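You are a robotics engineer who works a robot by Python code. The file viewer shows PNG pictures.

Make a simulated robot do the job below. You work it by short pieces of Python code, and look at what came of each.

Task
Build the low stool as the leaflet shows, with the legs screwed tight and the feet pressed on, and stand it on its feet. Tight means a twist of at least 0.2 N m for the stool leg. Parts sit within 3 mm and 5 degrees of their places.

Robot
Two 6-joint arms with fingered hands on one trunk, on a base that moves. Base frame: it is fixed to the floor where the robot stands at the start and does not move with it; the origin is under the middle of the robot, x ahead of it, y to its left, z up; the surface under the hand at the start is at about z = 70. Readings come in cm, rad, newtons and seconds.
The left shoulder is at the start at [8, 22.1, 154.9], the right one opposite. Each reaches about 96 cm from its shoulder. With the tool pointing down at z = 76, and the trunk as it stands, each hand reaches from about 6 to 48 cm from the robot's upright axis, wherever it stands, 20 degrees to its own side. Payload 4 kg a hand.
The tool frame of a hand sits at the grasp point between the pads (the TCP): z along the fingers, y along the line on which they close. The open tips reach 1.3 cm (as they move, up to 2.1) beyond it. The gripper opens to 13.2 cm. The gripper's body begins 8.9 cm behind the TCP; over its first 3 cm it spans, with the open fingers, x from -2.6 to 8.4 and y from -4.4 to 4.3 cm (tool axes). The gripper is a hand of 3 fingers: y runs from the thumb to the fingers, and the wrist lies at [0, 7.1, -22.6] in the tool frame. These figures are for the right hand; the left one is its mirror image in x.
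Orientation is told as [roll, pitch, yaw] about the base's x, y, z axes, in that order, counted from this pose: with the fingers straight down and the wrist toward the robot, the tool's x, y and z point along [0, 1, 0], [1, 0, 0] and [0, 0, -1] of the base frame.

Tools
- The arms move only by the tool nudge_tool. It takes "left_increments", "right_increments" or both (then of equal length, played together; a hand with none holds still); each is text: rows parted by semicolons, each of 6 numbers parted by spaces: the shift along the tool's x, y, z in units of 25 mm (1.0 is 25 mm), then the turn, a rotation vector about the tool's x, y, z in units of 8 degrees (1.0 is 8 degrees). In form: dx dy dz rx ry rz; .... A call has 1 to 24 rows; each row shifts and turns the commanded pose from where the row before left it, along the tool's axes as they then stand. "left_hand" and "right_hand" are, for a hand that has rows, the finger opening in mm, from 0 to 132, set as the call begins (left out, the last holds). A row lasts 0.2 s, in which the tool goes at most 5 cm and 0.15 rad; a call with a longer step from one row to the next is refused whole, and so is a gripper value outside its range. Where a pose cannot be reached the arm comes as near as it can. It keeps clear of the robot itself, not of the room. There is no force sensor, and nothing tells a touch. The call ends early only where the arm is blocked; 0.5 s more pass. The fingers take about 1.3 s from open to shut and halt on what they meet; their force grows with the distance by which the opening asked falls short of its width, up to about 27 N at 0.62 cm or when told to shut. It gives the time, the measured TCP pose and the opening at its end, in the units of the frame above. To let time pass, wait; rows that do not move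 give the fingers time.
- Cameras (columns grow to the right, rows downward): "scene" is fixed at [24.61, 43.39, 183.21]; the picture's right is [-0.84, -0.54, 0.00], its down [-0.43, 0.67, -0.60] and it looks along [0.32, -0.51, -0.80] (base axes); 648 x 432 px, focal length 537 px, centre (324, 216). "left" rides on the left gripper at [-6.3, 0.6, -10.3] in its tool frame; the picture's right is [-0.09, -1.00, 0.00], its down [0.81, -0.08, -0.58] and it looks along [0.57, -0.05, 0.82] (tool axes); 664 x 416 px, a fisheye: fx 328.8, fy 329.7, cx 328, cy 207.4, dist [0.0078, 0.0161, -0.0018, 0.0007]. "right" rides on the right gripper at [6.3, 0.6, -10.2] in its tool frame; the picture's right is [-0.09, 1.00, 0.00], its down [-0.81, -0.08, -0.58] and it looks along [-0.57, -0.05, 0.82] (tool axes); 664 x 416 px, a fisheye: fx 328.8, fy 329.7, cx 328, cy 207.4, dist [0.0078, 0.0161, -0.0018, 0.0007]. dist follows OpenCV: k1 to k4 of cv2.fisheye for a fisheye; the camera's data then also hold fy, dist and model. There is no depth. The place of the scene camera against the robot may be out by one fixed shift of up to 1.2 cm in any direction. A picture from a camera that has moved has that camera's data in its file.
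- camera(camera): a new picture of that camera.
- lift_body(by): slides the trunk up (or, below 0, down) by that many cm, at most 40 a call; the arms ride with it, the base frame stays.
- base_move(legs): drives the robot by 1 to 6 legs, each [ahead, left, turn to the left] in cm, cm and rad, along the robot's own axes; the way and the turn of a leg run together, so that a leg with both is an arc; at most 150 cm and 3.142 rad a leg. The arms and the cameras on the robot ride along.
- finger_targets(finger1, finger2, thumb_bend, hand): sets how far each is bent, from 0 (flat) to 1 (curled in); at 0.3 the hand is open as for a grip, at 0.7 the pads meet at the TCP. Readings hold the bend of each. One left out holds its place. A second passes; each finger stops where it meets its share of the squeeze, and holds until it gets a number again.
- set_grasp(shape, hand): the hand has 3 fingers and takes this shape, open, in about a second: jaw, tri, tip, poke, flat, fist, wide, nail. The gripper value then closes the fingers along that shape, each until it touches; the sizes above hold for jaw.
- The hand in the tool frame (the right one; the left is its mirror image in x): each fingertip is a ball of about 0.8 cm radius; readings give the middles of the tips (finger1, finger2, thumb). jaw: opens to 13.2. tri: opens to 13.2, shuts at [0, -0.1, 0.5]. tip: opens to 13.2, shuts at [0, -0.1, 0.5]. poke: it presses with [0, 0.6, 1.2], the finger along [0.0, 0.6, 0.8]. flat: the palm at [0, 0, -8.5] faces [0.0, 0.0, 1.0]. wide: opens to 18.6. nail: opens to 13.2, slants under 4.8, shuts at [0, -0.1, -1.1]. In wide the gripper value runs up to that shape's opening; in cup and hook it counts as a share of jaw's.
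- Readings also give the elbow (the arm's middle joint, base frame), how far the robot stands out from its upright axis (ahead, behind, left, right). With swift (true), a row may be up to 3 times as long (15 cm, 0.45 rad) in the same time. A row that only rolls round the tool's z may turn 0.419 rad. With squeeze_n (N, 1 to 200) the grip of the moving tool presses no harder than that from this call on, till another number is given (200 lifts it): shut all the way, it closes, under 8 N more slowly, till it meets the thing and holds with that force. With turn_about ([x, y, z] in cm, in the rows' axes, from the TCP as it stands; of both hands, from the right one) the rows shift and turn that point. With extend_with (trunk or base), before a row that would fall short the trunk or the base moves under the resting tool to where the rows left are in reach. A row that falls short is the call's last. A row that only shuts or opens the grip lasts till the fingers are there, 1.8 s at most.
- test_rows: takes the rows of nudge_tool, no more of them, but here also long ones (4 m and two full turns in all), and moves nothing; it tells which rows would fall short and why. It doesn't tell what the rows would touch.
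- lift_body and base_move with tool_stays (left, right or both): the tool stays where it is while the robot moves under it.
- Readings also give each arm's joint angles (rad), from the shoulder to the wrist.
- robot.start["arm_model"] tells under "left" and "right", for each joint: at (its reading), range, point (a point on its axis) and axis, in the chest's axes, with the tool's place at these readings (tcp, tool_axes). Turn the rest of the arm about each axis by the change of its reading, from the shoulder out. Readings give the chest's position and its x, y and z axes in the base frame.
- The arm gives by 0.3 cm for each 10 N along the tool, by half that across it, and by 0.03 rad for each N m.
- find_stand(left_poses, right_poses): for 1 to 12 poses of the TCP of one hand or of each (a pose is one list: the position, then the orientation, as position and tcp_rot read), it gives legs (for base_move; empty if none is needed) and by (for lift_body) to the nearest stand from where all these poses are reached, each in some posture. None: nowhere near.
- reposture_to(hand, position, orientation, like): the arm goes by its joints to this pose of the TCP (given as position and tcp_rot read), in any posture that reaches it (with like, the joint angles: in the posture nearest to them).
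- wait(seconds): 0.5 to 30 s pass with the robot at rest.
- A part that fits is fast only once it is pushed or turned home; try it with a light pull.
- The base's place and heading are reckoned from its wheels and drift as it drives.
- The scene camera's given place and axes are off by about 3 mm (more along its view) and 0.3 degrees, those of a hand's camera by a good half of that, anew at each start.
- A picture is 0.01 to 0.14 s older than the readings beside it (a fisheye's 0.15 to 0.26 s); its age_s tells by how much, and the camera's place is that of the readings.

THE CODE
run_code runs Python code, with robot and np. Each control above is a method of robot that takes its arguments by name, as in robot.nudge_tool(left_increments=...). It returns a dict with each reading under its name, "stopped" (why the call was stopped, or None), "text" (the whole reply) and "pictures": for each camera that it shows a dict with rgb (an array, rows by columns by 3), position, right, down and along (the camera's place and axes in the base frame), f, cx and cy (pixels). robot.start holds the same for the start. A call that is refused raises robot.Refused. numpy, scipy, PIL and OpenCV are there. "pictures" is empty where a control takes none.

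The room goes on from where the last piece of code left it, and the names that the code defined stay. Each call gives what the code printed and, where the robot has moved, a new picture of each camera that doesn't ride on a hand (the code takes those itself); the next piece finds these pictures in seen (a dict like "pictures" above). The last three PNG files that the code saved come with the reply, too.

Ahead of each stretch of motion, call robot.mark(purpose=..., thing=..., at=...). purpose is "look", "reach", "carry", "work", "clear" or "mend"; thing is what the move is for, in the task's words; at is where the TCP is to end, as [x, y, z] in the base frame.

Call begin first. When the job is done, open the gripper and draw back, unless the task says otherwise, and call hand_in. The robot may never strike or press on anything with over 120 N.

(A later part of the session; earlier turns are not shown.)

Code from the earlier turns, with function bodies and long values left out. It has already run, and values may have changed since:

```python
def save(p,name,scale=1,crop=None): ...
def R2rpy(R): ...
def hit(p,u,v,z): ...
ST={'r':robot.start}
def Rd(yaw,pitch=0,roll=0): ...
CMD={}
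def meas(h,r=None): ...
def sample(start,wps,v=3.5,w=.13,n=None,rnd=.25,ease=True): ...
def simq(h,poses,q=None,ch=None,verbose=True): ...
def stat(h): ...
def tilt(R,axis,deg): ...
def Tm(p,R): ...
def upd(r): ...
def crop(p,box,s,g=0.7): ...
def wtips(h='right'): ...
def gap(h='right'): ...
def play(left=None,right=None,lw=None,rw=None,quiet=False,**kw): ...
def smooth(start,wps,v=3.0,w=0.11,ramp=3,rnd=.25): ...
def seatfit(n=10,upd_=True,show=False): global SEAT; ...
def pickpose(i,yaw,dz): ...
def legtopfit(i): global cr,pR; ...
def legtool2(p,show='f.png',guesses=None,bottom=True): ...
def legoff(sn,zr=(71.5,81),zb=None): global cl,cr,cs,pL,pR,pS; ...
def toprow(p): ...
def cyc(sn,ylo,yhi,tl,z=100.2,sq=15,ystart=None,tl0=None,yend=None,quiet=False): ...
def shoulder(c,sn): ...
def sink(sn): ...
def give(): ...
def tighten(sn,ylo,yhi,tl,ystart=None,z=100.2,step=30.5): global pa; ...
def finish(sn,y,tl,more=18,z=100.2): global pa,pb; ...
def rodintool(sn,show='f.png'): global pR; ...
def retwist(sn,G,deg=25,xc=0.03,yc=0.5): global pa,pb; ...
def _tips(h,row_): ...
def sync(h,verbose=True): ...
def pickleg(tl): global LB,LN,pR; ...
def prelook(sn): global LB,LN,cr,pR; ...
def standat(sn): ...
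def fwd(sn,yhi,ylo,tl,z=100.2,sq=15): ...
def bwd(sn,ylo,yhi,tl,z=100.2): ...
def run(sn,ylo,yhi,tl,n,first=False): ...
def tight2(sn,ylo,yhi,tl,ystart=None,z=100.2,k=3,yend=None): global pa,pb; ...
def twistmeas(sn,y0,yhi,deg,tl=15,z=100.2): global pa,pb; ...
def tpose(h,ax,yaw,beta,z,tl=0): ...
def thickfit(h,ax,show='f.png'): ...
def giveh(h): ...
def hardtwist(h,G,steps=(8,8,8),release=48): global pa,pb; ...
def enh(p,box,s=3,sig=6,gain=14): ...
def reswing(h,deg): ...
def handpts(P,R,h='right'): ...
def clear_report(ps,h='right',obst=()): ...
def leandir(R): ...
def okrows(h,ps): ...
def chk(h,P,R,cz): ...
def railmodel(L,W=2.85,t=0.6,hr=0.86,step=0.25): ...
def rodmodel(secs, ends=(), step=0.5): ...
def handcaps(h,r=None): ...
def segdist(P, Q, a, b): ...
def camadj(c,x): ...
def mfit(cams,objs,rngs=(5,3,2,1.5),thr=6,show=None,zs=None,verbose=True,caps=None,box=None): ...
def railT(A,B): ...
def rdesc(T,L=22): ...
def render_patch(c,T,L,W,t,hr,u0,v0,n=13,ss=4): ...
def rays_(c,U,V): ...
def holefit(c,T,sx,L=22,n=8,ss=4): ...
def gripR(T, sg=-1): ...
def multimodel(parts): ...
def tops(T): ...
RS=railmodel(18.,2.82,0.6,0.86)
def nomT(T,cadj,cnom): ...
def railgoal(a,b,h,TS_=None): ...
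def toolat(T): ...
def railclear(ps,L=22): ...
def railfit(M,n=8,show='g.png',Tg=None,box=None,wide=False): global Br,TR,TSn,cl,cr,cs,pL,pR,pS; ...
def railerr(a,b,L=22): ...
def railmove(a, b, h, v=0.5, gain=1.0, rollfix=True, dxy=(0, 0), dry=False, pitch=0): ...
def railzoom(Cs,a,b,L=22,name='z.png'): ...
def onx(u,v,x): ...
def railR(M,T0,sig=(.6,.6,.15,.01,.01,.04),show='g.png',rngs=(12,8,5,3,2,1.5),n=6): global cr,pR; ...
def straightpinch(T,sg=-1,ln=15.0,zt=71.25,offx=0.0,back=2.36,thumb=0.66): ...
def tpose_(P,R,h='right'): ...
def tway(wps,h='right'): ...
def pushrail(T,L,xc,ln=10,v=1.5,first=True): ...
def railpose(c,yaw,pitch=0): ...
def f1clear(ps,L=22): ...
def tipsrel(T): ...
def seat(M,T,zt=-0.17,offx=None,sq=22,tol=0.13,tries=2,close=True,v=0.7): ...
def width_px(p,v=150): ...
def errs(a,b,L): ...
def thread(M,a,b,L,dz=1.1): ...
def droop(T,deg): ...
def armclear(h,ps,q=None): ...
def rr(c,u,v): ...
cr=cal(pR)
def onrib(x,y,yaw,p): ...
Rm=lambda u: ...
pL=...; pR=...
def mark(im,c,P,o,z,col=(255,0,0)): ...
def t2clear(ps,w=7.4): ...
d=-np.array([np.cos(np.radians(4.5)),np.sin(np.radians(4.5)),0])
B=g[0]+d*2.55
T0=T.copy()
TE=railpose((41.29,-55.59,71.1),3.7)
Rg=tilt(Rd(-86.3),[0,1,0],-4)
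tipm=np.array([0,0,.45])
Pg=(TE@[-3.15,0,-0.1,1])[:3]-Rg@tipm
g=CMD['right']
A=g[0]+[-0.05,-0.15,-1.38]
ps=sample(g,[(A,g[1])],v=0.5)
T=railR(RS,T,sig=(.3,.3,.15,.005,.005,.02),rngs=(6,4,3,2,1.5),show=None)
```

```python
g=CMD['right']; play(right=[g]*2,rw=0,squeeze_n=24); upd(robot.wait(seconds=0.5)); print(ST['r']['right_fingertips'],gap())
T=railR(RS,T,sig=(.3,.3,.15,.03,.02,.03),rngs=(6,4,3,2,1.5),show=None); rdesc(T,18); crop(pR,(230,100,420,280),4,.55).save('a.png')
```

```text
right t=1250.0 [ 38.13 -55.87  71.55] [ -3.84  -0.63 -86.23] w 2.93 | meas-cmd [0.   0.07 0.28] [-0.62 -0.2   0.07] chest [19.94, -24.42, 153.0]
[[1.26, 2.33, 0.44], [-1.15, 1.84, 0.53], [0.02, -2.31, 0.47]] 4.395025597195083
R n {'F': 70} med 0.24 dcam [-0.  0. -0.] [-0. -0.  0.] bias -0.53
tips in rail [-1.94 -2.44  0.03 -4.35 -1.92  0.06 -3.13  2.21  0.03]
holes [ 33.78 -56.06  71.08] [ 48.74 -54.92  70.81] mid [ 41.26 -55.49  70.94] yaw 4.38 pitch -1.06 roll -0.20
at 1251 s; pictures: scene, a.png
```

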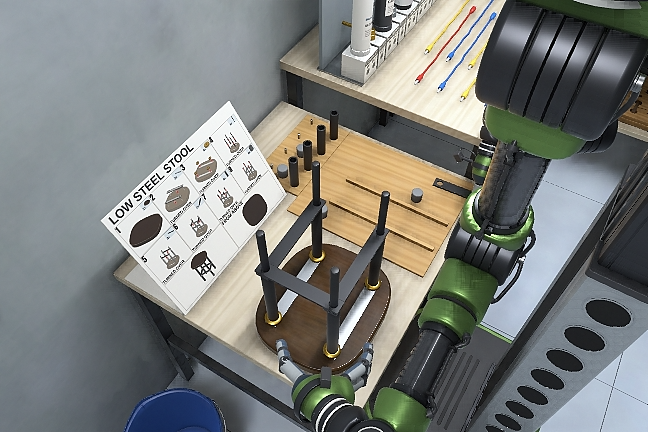

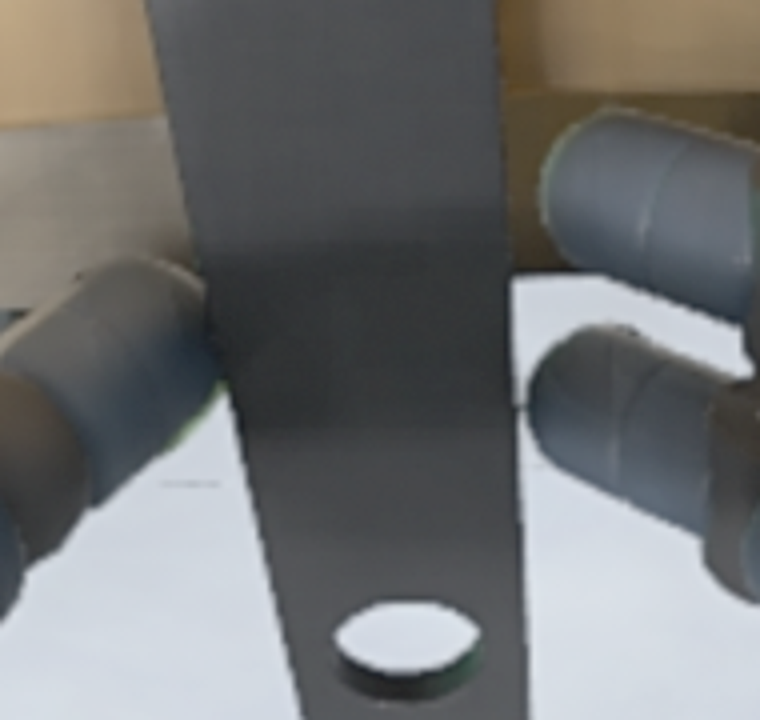

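```python
upd(robot.wait(seconds=1)); print(ST['r']['right_fingertips'],gap()); stat('right')
T=railR(RS,T,sig=(.3,.3,.15,.03,.02,.03),rngs=(6,4,3,2,1.5),show=None); rdesc(T,18); crop(pR,(230,100,420,280),4,.55).save('a.png')
```

```text
[[1.19, 1.89, 0.41], [-1.15, 1.84, 0.53], [0.05, -2.04, 0.19]] 3.9150255427008394
right t=1251.5 [ 38.03 -55.82  71.41] [ -3.84  -0.46 -86.  ] w 2.71 | meas-cmd [-0.1   0.12  0.14] [-0.45 -0.19  0.3 ] chest [19.96, -24.41, 153.0]
R n {'F': 71} med 0.26 dcam [-0. -0.  0.] [ 0.  0. -0.] bias -0.58
tips in rail [-2.06 -1.94 -0.19 -4.4  -1.92 -0.2  -3.24  1.98 -0.04]
holes [ 33.78 -56.    71.28] [ 48.76 -55.16  70.98] mid [ 41.27 -55.58  71.13] yaw 3.19 pitch -1.13 roll 1.20
at 1252 s; pictures: scene, a.png
```

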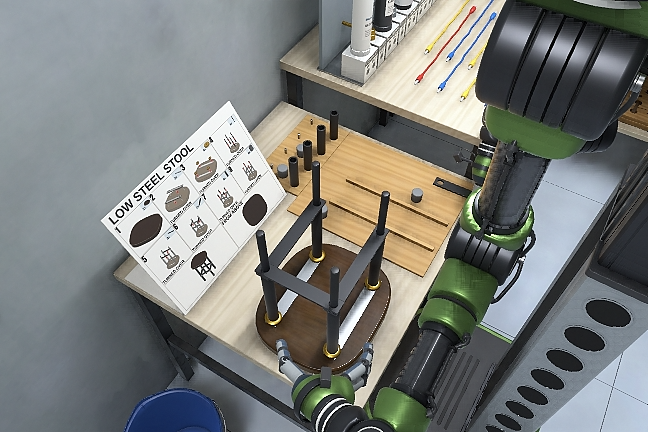

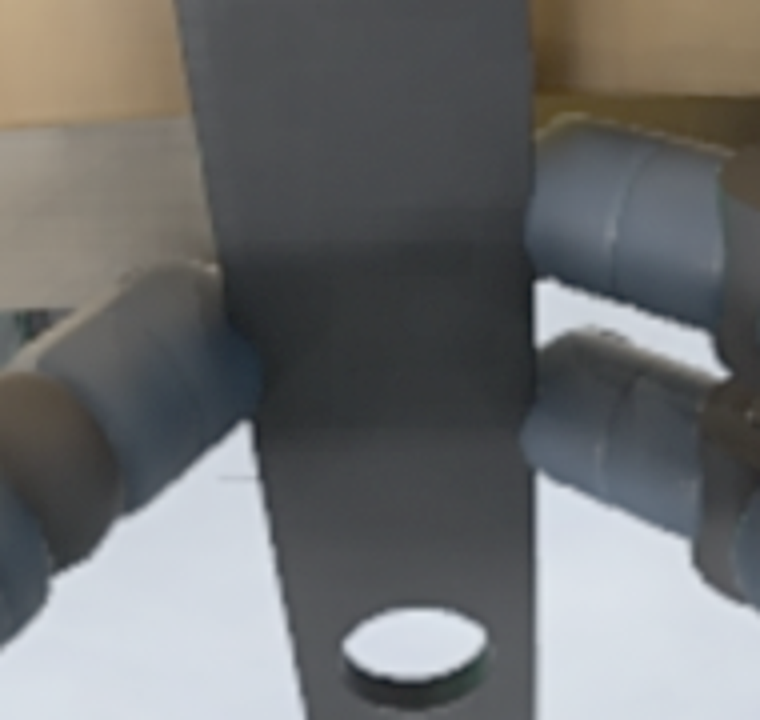

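```python
Br=np.linalg.inv(Tm(*meas('right')))@T; Br0=Br.copy()
g=CMD['right']; G=(g[0]+[0,0.6,2.0],tilt(g[1],[0,1,0],5))
ps=smooth(g,[(g[0]+[0,0.05,0.7],tilt(g[1],[0,1,0],3)),G],v=0.5,ramp=2,rnd=.2)
robot.mark(purpose='carry',thing='short rail',at=[round(float(v),1) for v in G[0]])
play(right=ps+[ps[-1]]); upd(robot.wait(seconds=0.5)); print(ST['r']['right_fingertips'],gap())
def bdesc(B): print('in tool: mid',B[:3,3],'pitch %.2f roll %.2f yaw %.2f'%(np.degrees(np.arcsin(B[2,0])),np.degrees(np.arcsin(B[2,1])),np.degrees(np.arcsin(B[1,0]))))
T=railR(RS,droop(Tm(*meas('right'))@Br,4),sig=(.3,.3,.2,.05,.06,.03),rngs=(12,8,6,4,3,2,1.5),show='g.png'); rdesc(T,18); crop(pR,(230,100,420,280),4,.55).save('a.png')
Br=np.linalg.inv(Tm(*meas('right')))@T; bdesc(Br0); bdesc(Br)
```

```text
right t=1253.2 [ 38.27 -55.2   73.26] [  0.8   -0.17 -86.17] w 2.66 | meas-cmd [ 0.14  0.14 -0.01] [-0.18  0.19  0.13] chest [20.0, -24.43, 153.12]
[[1.24, 2.02, 0.5], [-1.15, 1.84, 0.53], [0.05, -2.04, 0.19]] 3.983280683055112
R n {'F': 72} med 0.26 dcam [-0.  0. -0.] [-0. -0. -0.] bias -0.53
tips in rail [-1.99 -1.91 -0.11 -4.38 -1.78 -0.24 -3.27  2.13 -0.04]
holes [ 34.08 -55.48  73.09] [ 49.06 -54.74  72.74] mid [ 41.57 -55.11  72.92] yaw 2.82 pitch -1.32 roll 2.51
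in tool: mid [ 3.26 -0.01  0.06] pitch -2.71 roll -1.71 yaw 0.80
in tool: mid [3.27 0.15 0.38] pitch 2.24 roll -2.67 yaw 1.01
at 1254 s; pictures: scene, g.png, a.png
```

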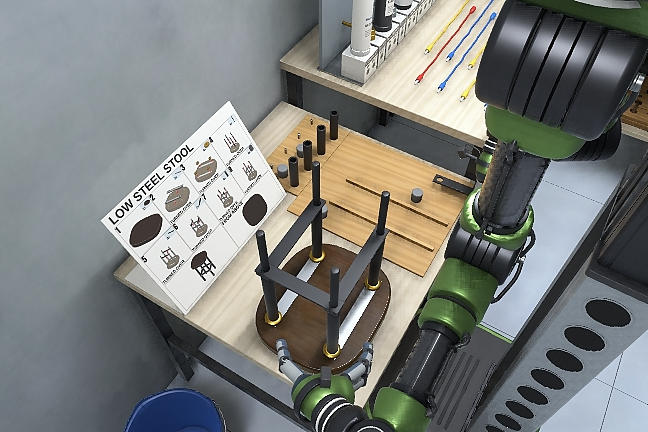

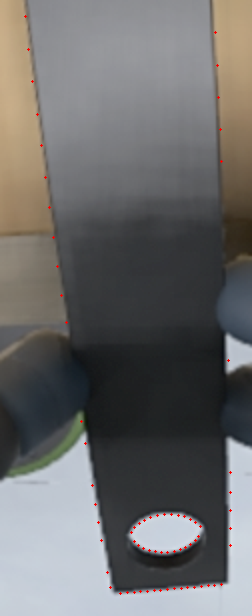

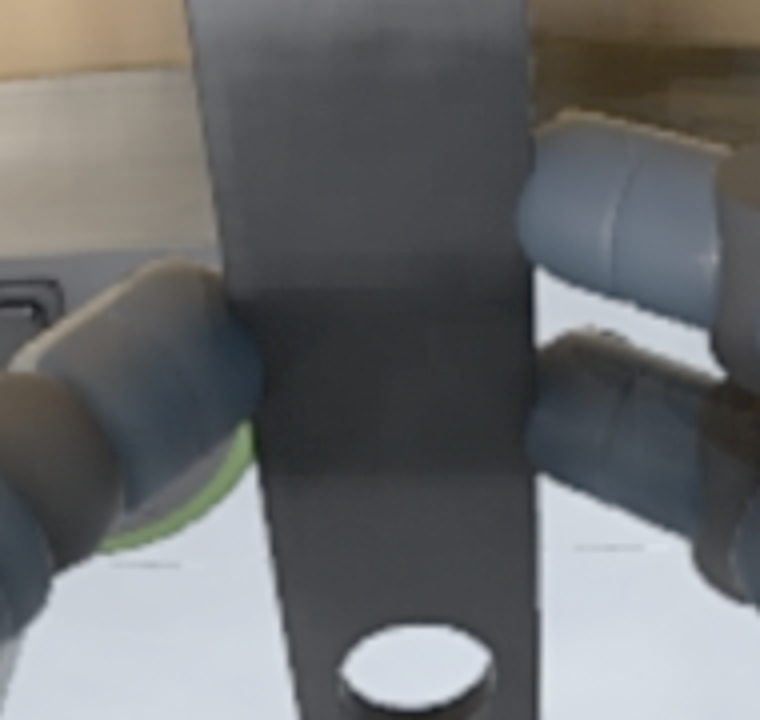

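```python
upd(robot.wait(seconds=4)); print(ST['r']['right_fingertips'],gap())
T=railR(RS,Tm(*meas('right'))@Br,sig=(.3,.3,.2,.05,.06,.03),rngs=(8,6,4,3,2,1.5),show=None); rdesc(T,18); crop(pR,(230,100,420,280),4,.55).save('a.png')
Br=np.linalg.inv(Tm(*meas('right')))@T; bdesc(Br)
```

```text
[[1.19, 1.93, 0.56], [-1.15, 1.84, 0.53], [0.01, -2.0, 0.3]] 3.892717559751799
R n {'F': 72} med 0.21 dcam [0. 0. 0.] [-0. -0. -0.] bias -0.51
tips in rail [-2.05 -1.85 -0.18 -4.39 -1.8  -0.25 -3.31  2.06 -0.14]
holes [ 34.09 -55.46  73.1 ] [ 49.07 -54.71  72.71] mid [ 41.58 -55.08  72.91] yaw 2.87 pitch -1.47 roll 2.26
in tool: mid [3.28 0.12 0.39] pitch 2.39 roll -2.42 yaw 0.96
at 1258 s; pictures: scene, a.png
```

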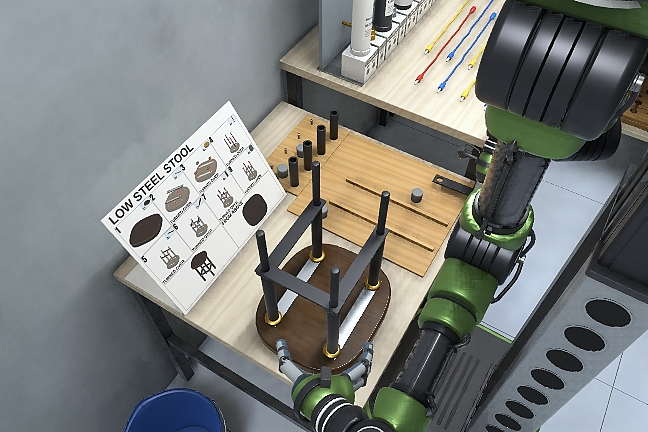

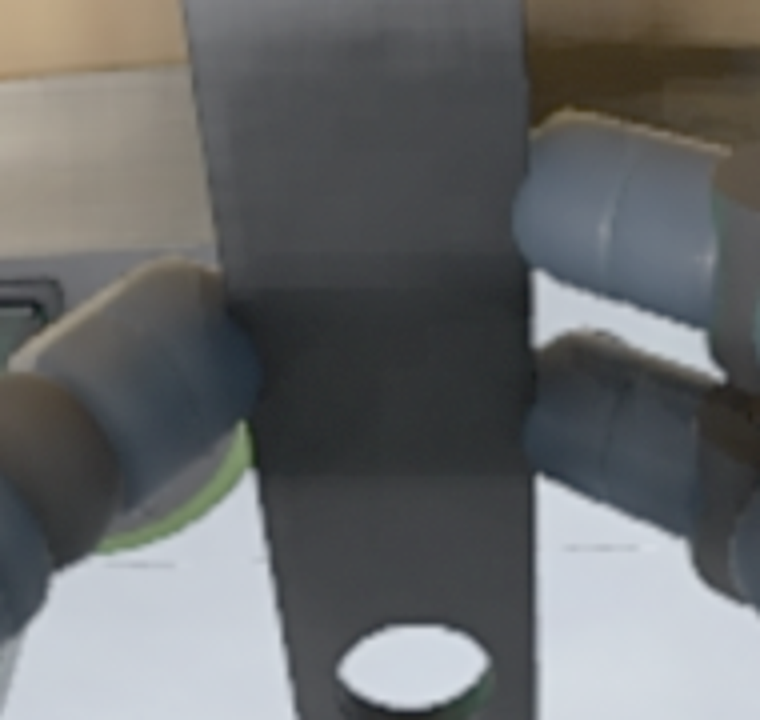

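```python
G=toolat(droop(railgoal('s1','s2',2.2),0.7)); print(G[0],np.degrees(R2rpy(G[1])) if 'R2rpy' in globals() else '')
g=CMD['right']
ps=smooth(g,[(g[0]+[0.5,2.5,3],g[1]),(np.array((44,-46,84.)),g[1]),(np.array((50.5,-31,103.)),G[1]),(G[0]+[0,-6.5,2.2],G[1]),G],v=2.6,w=.1,ramp=5,rnd=.4)
print(len(ps),railclear(ps,18),armclear('right',ps),t2clear(ps,4.8),f1clear(ps,18)); simq('right',ps)
if okrows('right',ps) and railclear(ps,18)>1.3:
    robot.mark(purpose='carry',thing='short rail',at=[round(float(v),1) for v in G[0]])
    play(right=ps+[ps[-1]]); upd(robot.wait(seconds=0.5)); print(ST['ok'],gap())
    Cs,sd=railfit(RS,wide=True); railerr('s1','s2',18); railzoom(Cs,'s1','s2',18); bdesc(Br)
```

```text
[ 52.64 -16.16 109.1 ] [  1.64  -2.45 -86.72]
28 1.9091517044976272 ({'s1': 24.0, 's2': 28.4, 's3': 35.9, 's4': 37.4}, array([ 30.6 , -43.46, 115.72])) 0.4 3.147678522510909
right 28 rows; err 0.00 margin (0.231, 'row', 22, 'joint', 4) max dq 0.12 q [-0.77  0.01  2.16  0.47 -1.68  2.44]
right hand would fall short: row 4, 5, 6, 7, 8, 9, 10, 11, 12, 13, 14, 15, 16, 17, 18, 19, 20, 21, 22, 23, 24 (row 4: the arm would meet the robot's body; short by 3.4 cm and 0.0 rad; another posture of the arm reaches the last pose; with extend_with the robot looks for a place from which the rows are in reach)
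at 1258 s; pictures: scene
```

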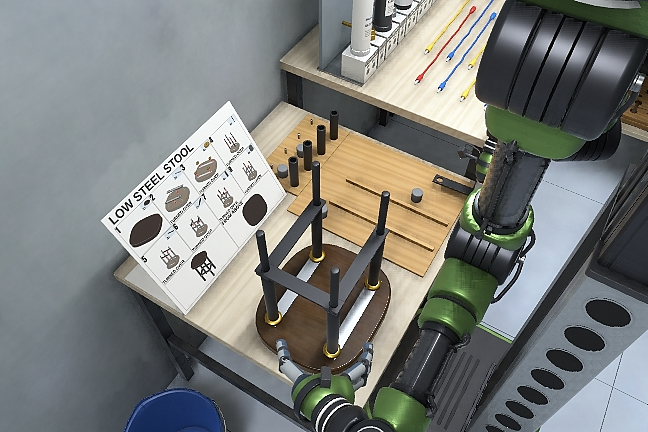

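```python
for wp in ([(40,-54.3,76),(48,-51,79),(53,-42,90),(53,-30,105)],[(41,-54.3,75.8),(51,-52,78),(56,-42,90),(54,-30,105)]):
    ps=smooth(g,[(np.array(wp[0],float),g[1]),(np.array(wp[1],float),g[1]),(np.array(wp[2],float),G[1]),(np.array(wp[3],float),G[1]),(G[0]+[0,-6.5,2.2],G[1]),G],v=2.6,w=.1,ramp=5,rnd=.4)
    print(len(ps),railclear(ps,18),t2clear(ps,4.8),f1clear(ps,18),okrows('right',ps))
    if okrows('right',ps): break
```

```text
30 1.9091517044976272 0.2 3.992714879652995 True
at 1258 s; pictures: scene
```

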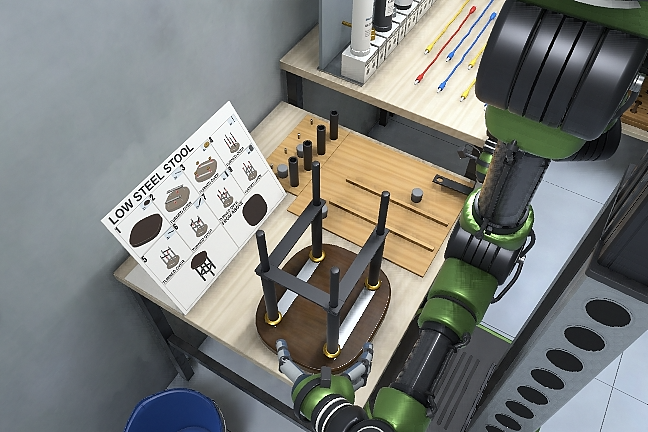

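```python
robot.mark(purpose='carry',thing='short rail',at=[round(float(v),1) for v in G[0]])
play(right=ps+[ps[-1]]); upd(robot.wait(seconds=0.5)); print(ST['ok'],gap())
Cs,sd=railfit(RS,wide=True); railerr('s1','s2',18); railzoom(Cs,'s1','s2',18); bdesc(Br)
```

```text
right t=1265.5 [ 52.67 -15.72 109.12] [  1.55  -2.41 -86.57] w 2.55 | meas-cmd [0.03 0.44 0.02] [0.04 0.1  0.15] chest [20.04, -24.22, 153.06]
True 3.830264351190398
R n {'st': 148, 'F': 18} med 0.12 dcam [0.16 0.94 0.2 ] [-0.09 -1.31  2.43] bias -0.12
L n {'st': 435, 'F': 60} med 0.15 dcam [ 0.02  0.24 -0.2 ] [-0.27  0.06 -0.15] bias -0.17
S n {'st': 448, 'F': 63} med 0.21 dcam [-0. -0.  0.] [-0. -0. -0.] bias -0.10
s1 [-0.17  0.7   2.7 ] s2 [-0.29 -0.53  0.82] roll -3.9 tips [-1.66 -1.56 -0.28 -3.97 -1.63 -0.62 -3.25  2.21 -0.36]
in tool: mid [3.05 0.41 0.45] pitch 9.00 roll 1.69 yaw 5.48
at 1266 s; pictures: scene, g.png, z.png
```

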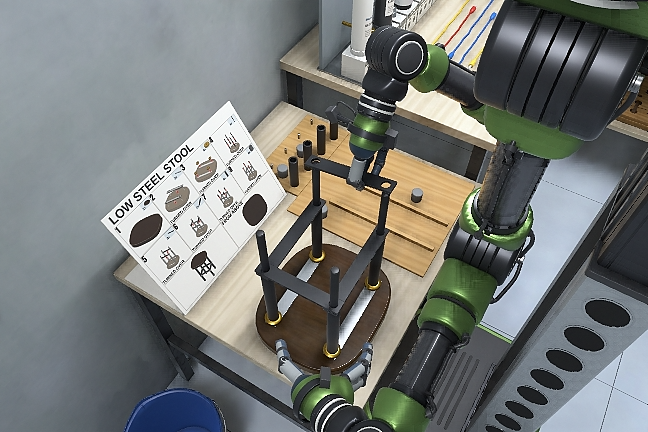

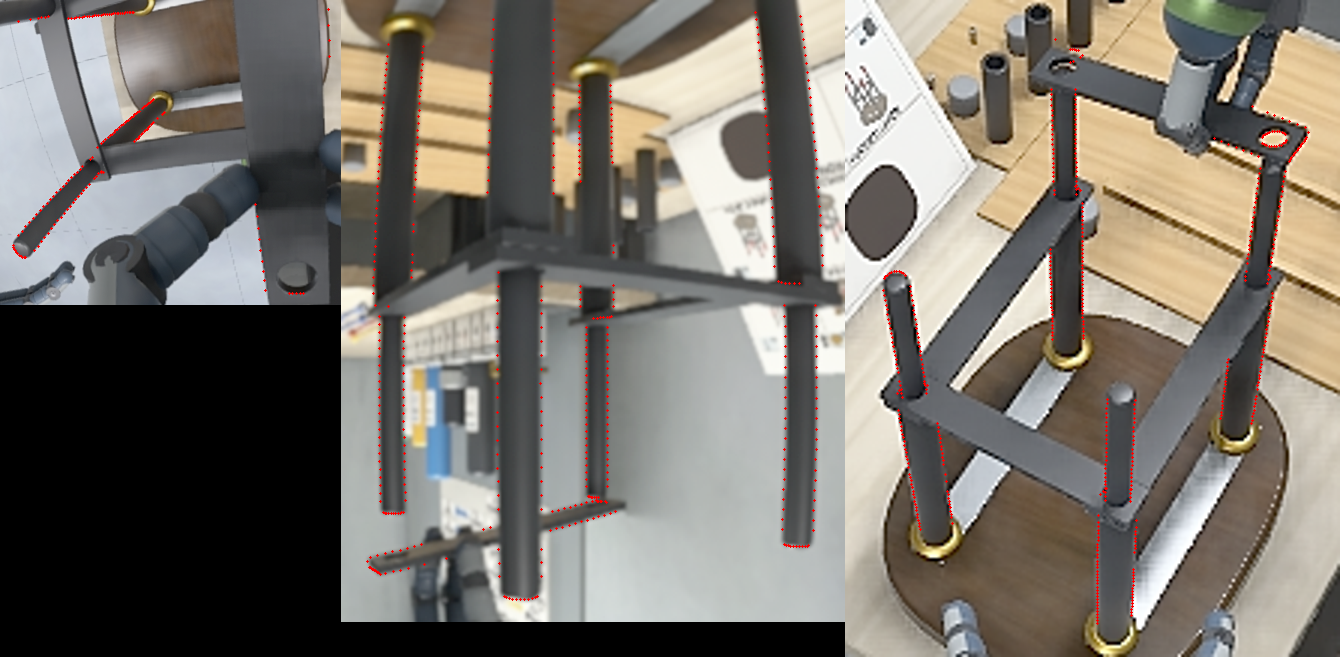

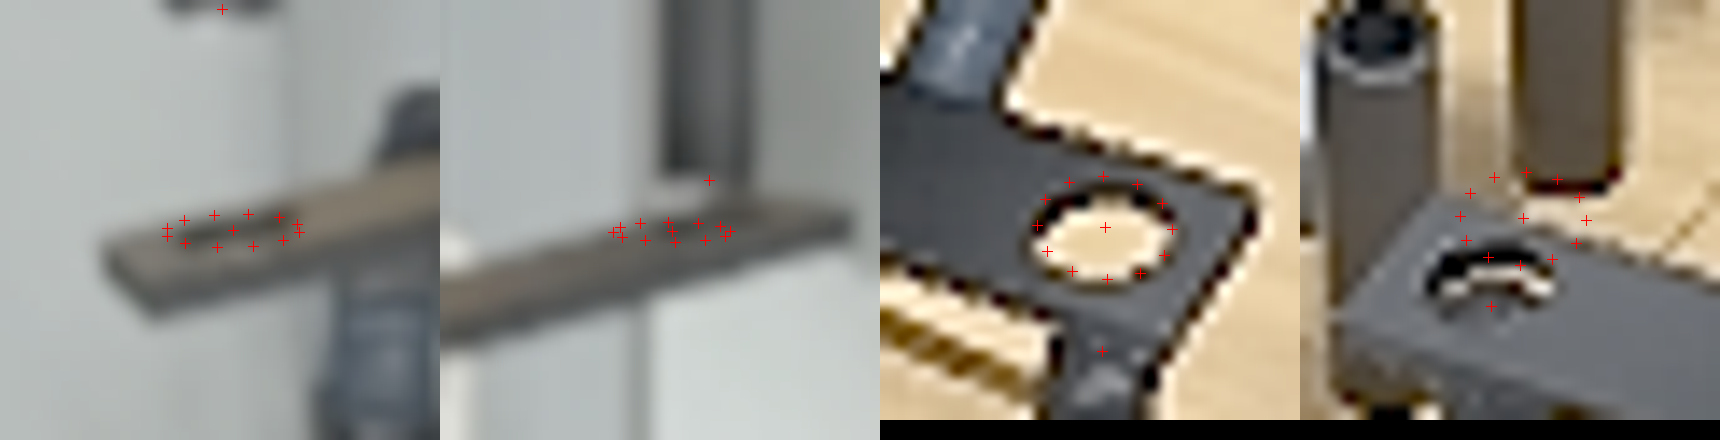

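```python
B_=np.eye(4); Bprev=Br.copy()
Tt=Tm(*meas('right'))
Tg=railpose((55.95,-15.7,108.5),2.5,pitch=-7.5)
Cs,sd=railfit(RS,wide=True,Tg=Tg); railerr('s1','s2',18); railzoom(Cs,'s1','s2',18); bdesc(Br); crop(pR,(230,100,420,330),3,.55).save('a.png')
```

```text
R n {'st': 152, 'F': 42} med 0.12 dcam [-0.21  0.1  -0.39] [0.   0.25 0.04] bias 0.00
L n {'st': 429, 'F': 70} med 0.12 dcam [ 0.03  0.21 -0.17] [-0.1   0.05 -0.15] bias -0.19
S n {'st': 443, 'F': 83} med 0.21 dcam [-0. -0.  0.] [ 0. -0.  0.] bias -0.11
s1 [-0.16  0.6   2.69] s2 [-0.32  0.46  0.48] roll -2.8 tips [-1.83 -1.86 -0.02 -4.14 -1.77 -0.4  -3.14  2.01 -0.16]
in tool: mid [ 3.07 -0.01  0.74] pitch 10.15 roll 0.44 yaw 1.28
at 1266 s; pictures: g.png, z.png, a.png
```

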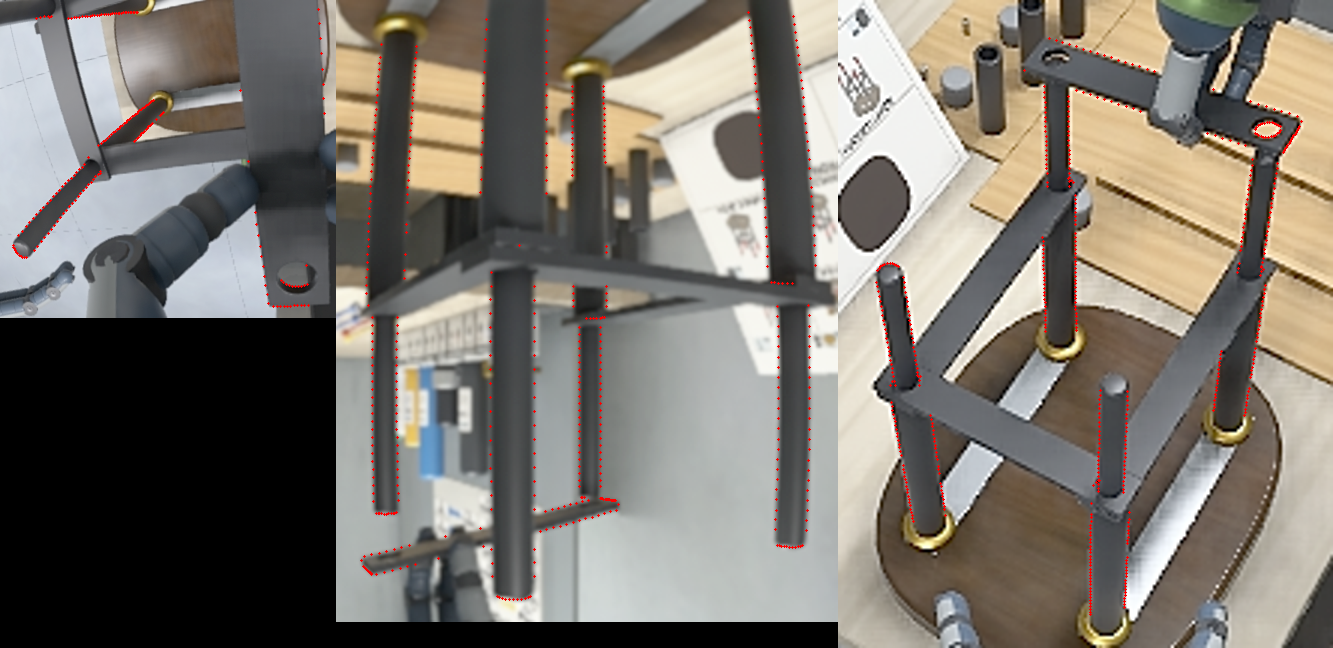

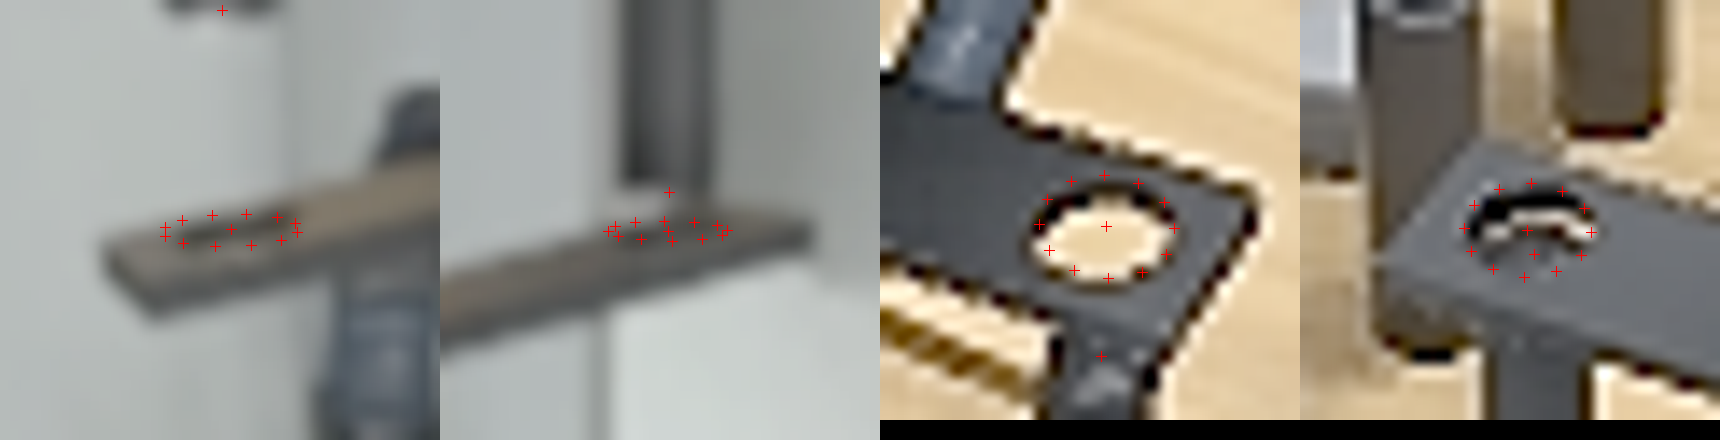

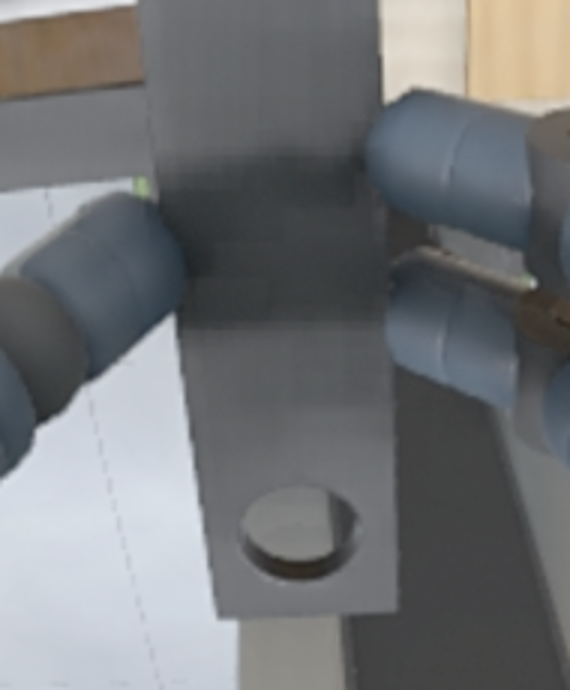

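```python
ps=railmove('s1','s2',0.65,v=0.4,dry=True); print(len(ps),okrows('right',ps))
railmove('s1','s2',0.65,v=0.4); print(gap())
Cs,sd=railfit(RS,wide=True); railerr('s1','s2',18); railzoom(Cs,'s1','s2',18); bdesc(Br)
```

```text
7 True
right t=1267.8 [ 52.87 -16.61 107.73] [  9.97   0.06 -86.63] w 2.55 | meas-cmd [0.1  0.14 0.03] [-0.15  0.21 -0.06] chest [20.02, -24.24, 153.06]
3.830264351190398
R n {'st': 184, 'F': 36} med 0.14 dcam [-0.21 -0.11 -0.37] [-0.02  0.27  0.03] bias -0.04
L n {'st': 430, 'F': 73} med 0.13 dcam [ 0.04  0.2  -0.17] [-0.12  0.05 -0.15] bias -0.19
S n {'st': 444, 'F': 86} med 0.20 dcam [ 0. -0.  0.] [0. 0. 0.] bias -0.11
s1 [ 0.15 -0.1   0.68] s2 [ 0.15 -0.14  0.59] roll 0.3 tips [-1.91 -2.05  0.01 -4.22 -1.97 -0.38 -3.22  1.82 -0.17]
in tool: mid [ 3.15 -0.2   0.78] pitch 10.38 roll -0.04 yaw 1.25
at 1268 s; pictures: scene, g.png, z.png
```

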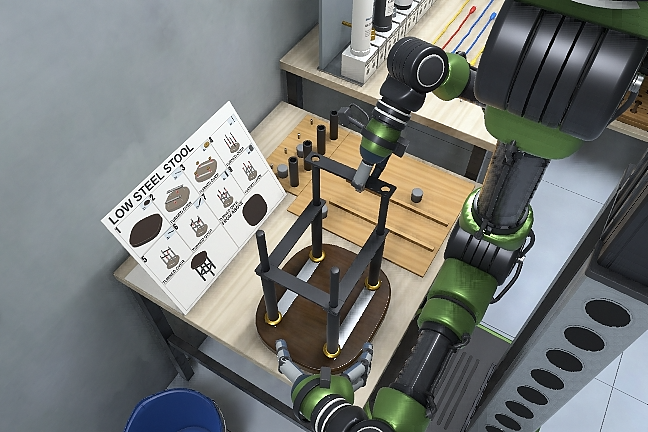

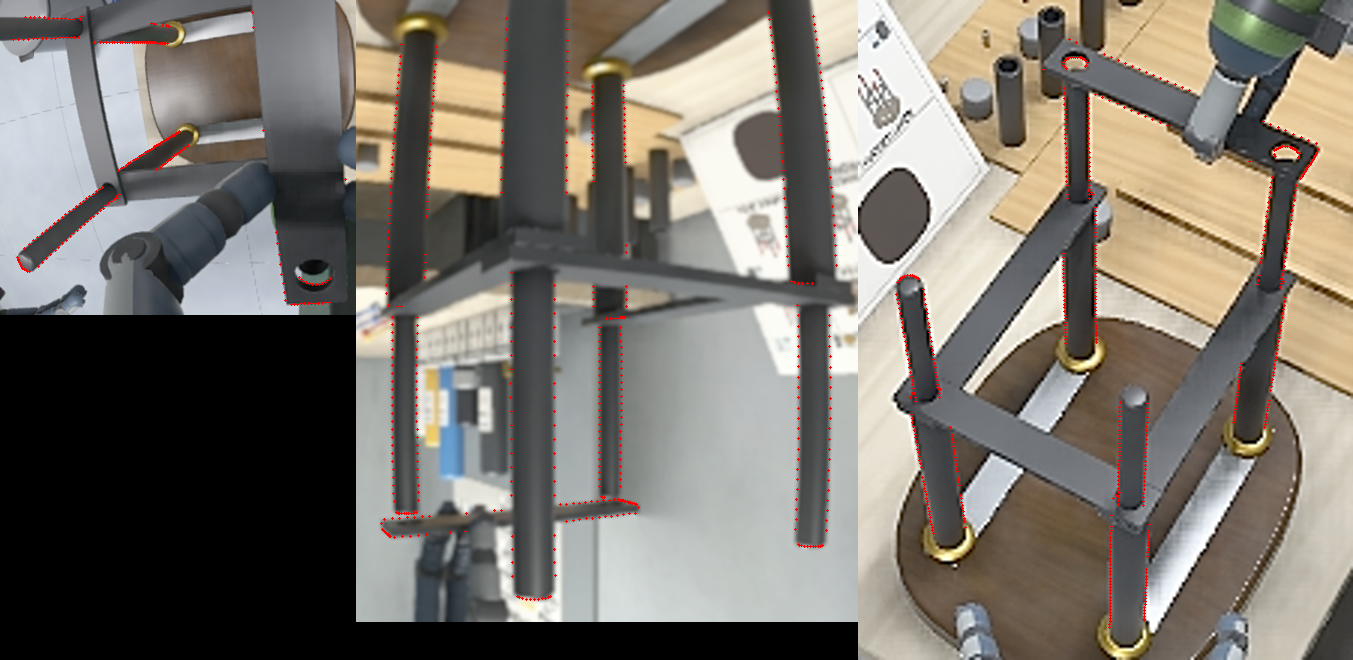

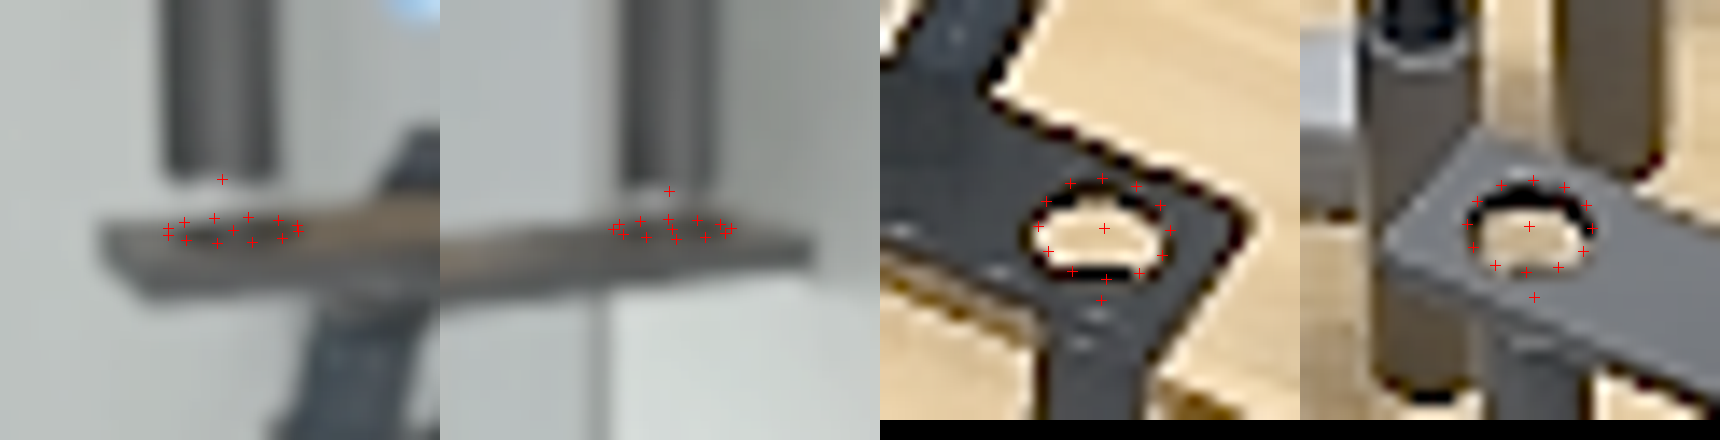

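```python
g=CMD['right']; ps=sample(g,[(g[0]+[-0.13,0.1,-0.35],g[1])],v=0.2); play(right=ps+[ps[-1]]); upd(robot.wait(seconds=0.5))
Cs,sd=railfit(RS); railerr('s1','s2',18); railzoom(Cs,'s1','s2',18); bdesc(Br)
```

```text
right t=1269.4 [ 52.68 -16.26 107.41] [ 10.03   0.06 -86.63] w 2.55 | meas-cmd [0.04 0.39 0.06] [-0.15  0.15 -0.06] chest [20.02, -24.23, 153.06]
R n {'st': 180, 'F': 26} med 0.11 dcam [-0.27 -0.11 -0.22] [-0.05  0.09 -0.03] bias -0.00
L n {'st': 418, 'F': 59} med 0.14 dcam [ 0.04  0.26 -0.18] [-0.11  0.05 -0.14] bias -0.16
S n {'st': 440, 'F': 83} med 0.22 dcam [0. 0. 0.] [-0.  0.  0.] bias -0.12
s1 [0.05 0.02 0.32] s2 [ 0.05 -0.01  0.2 ] roll -0.1 tips [-1.97 -1.83 -0.02 -4.28 -1.74 -0.42 -3.27  2.04 -0.18]
in tool: mid [3.21 0.02 0.77] pitch 10.52 roll 0.37 yaw 1.19
at 1270 s; pictures: scene, g.png, z.png
```

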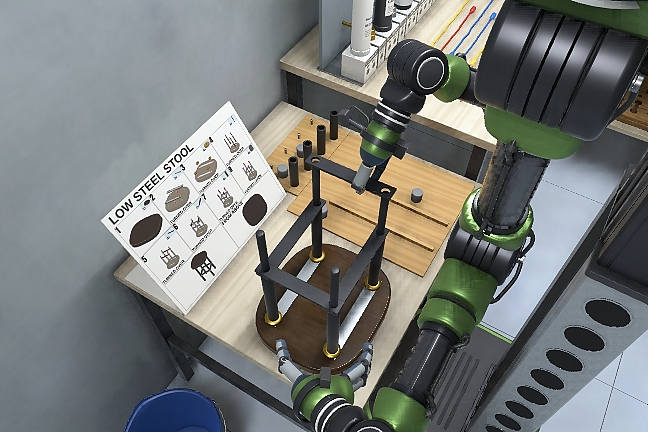

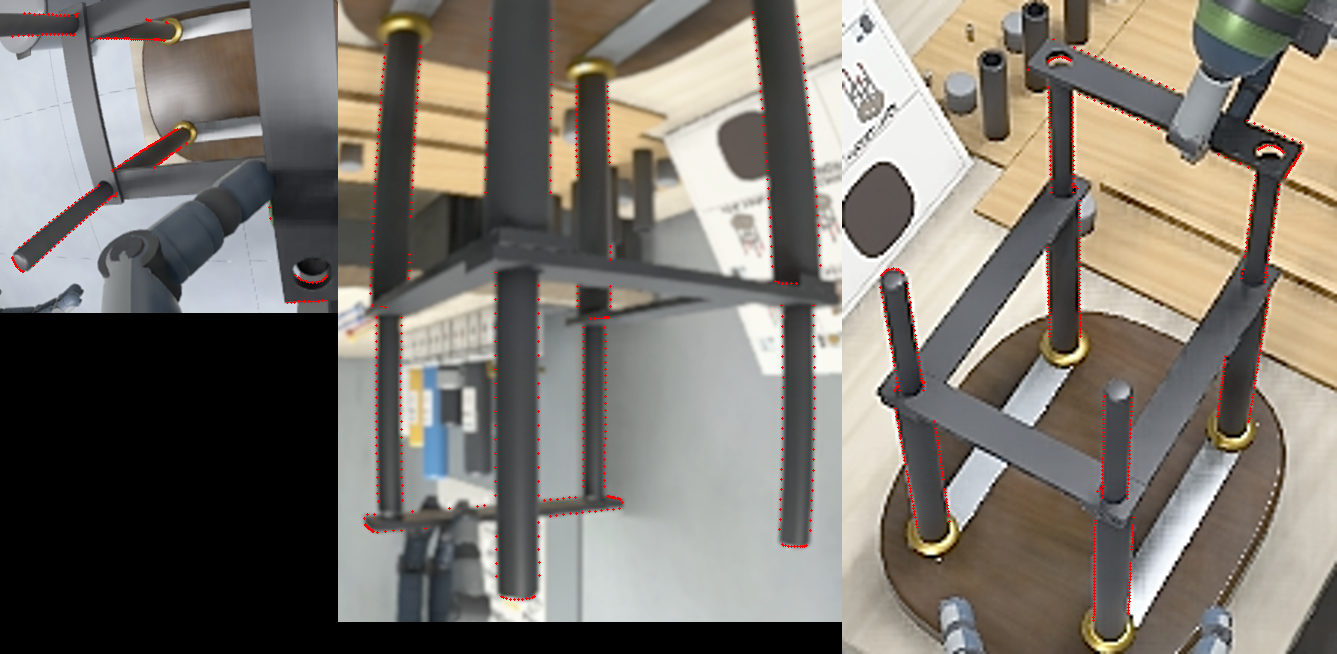

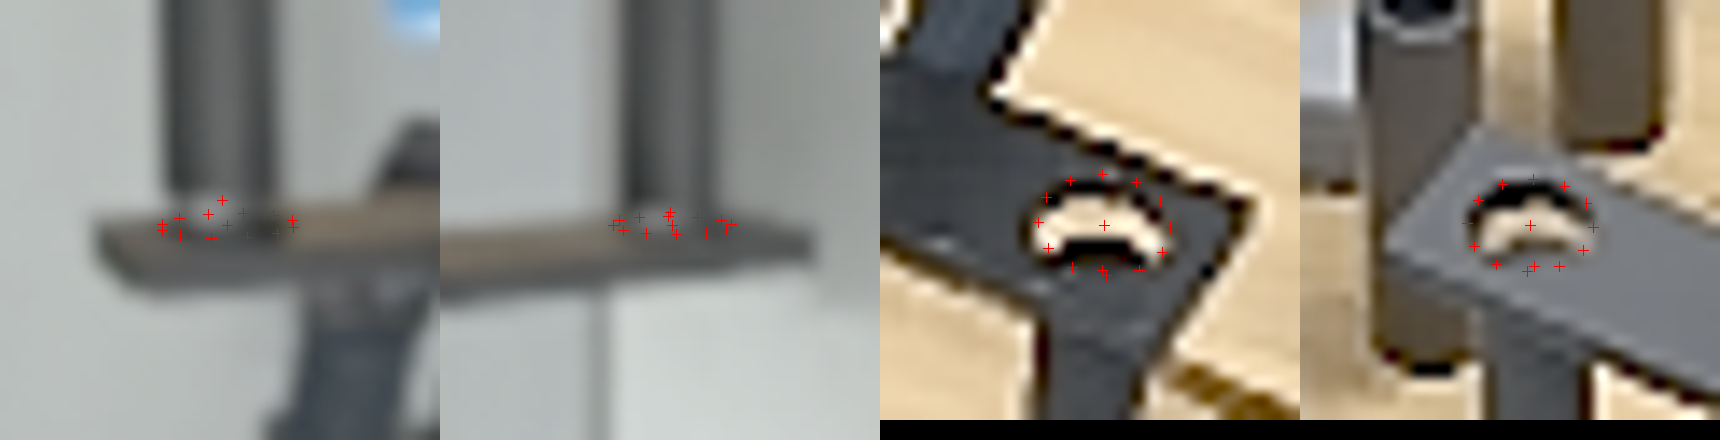

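```python
thread(RS,'s1','s2',18,dz=0.7); bdesc(Br)
```

```text
right t=1270.9 [ 52.79 -16.21 106.71] [ 10.03   0.06 -86.63] w 2.55 | meas-cmd [0.18 0.44 0.06] [-0.15  0.15 -0.06] chest [20.01, -24.24, 153.06]
[[1.23, 1.81, 0.42], [-1.11, 1.67, 0.39], [0.0, -2.09, 0.36]] 3.830264351190398
R n {'st': 178, 'F': 28} med 0.13 dcam [-0.16 -0.07 -0.3 ] [-0.03  0.19 -0.05] bias -0.02
L n {'st': 411, 'F': 58} med 0.16 dcam [ 0.04  0.27 -0.15] [-0.01  0.03 -0.15] bias -0.17
S n {'st': 430, 'F': 61} med 0.22 dcam [ 0. -0.  0.] [0. 0. 0.] bias -0.13
s1 [ 0.01  0.05 -0.41] s2 [ 0.01  0.07 -0.5 ] roll 1.0 tips [-1.84 -1.82  0.03 -4.15 -1.72 -0.37 -3.13  2.06 -0.2 ]
in tool: mid [3.07 0.03 0.76] pitch 10.42 roll -0.80 yaw 1.00
at 1271 s; pictures: scene, g.png, z.png
```

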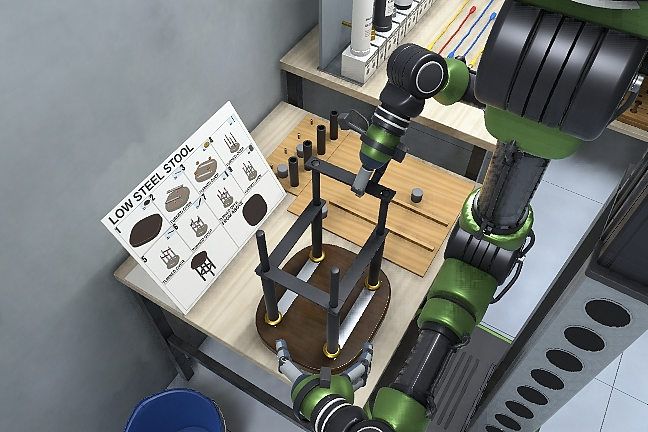

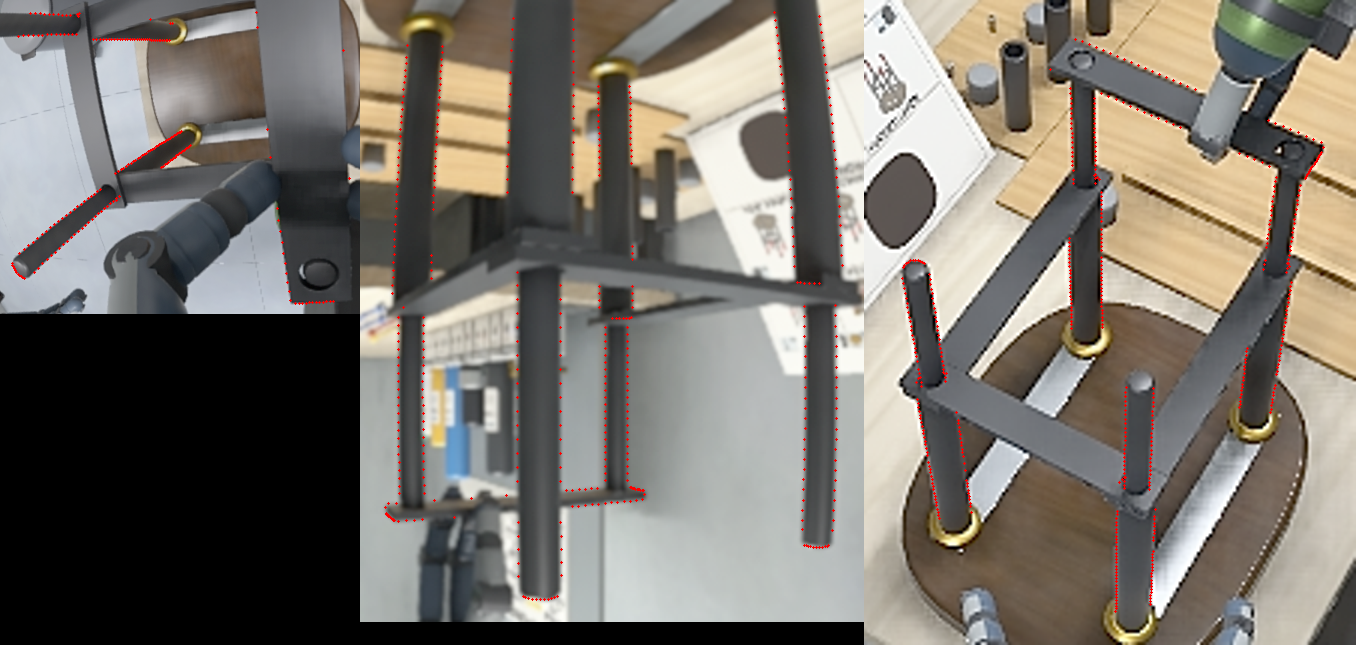

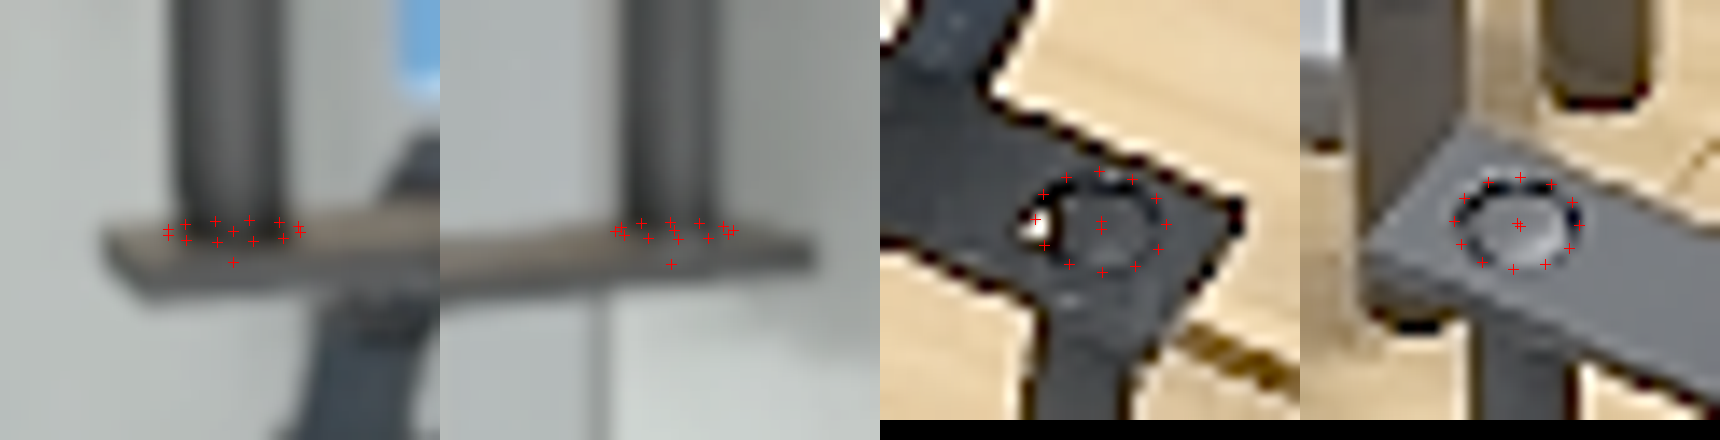

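```python
g=CMD['right']; Gl=(g[0]+[0,0.03,-7.3],g[1])
ps=smooth(g,[Gl],v=0.9,ramp=3,rnd=0)
if okrows('right',ps):
    robot.mark(purpose='carry',thing='short rail',at=[round(float(v),1) for v in Gl[0]])
    play(right=ps+[ps[-1]]); upd(robot.wait(seconds=0.5)); print(gap())
    Cs,sd=railfit(RS,wide=True); railerr('s1','s2',18); bdesc(Br); crop(pL,(220,150,420,380),4,.6).save('a.png')
```

```text
right t=1274.2 [ 52.65 -16.31  99.67] [ 10.43   0.   -86.75] w 2.54 | meas-cmd [0.04 0.31 0.32] [-0.18 -0.25 -0.17] chest [20.03, -24.28, 153.1]
3.736338448267234
R n {'st': 151, 'F': 10} med 0.11 dcam [-0.16 -0.16 -0.06] [-0.06  0.1   0.01] bias 0.04
L n {'st': 415, 'F': 49} med 0.17 dcam [-0.07  0.28 -0.1 ] [-0.02  0.15 -0.1 ] bias -0.23
S n {'st': 411, 'F': 61} med 0.24 dcam [ 0. -0.  0.] [0. 0. 0.] bias -0.11
s1 [-0.04 -0.06 -7.21] s2 [-0.15  0.12 -8.89] roll 11.4 tips [-2.03 -1.44  0.8  -4.26 -1.95  0.01 -3.19  1.99 -0.24]
in tool: mid [ 3.01 -0.03  1.37] pitch 16.91 roll -10.82 yaw 0.25
at 1275 s; pictures: scene, g.png, a.png
```

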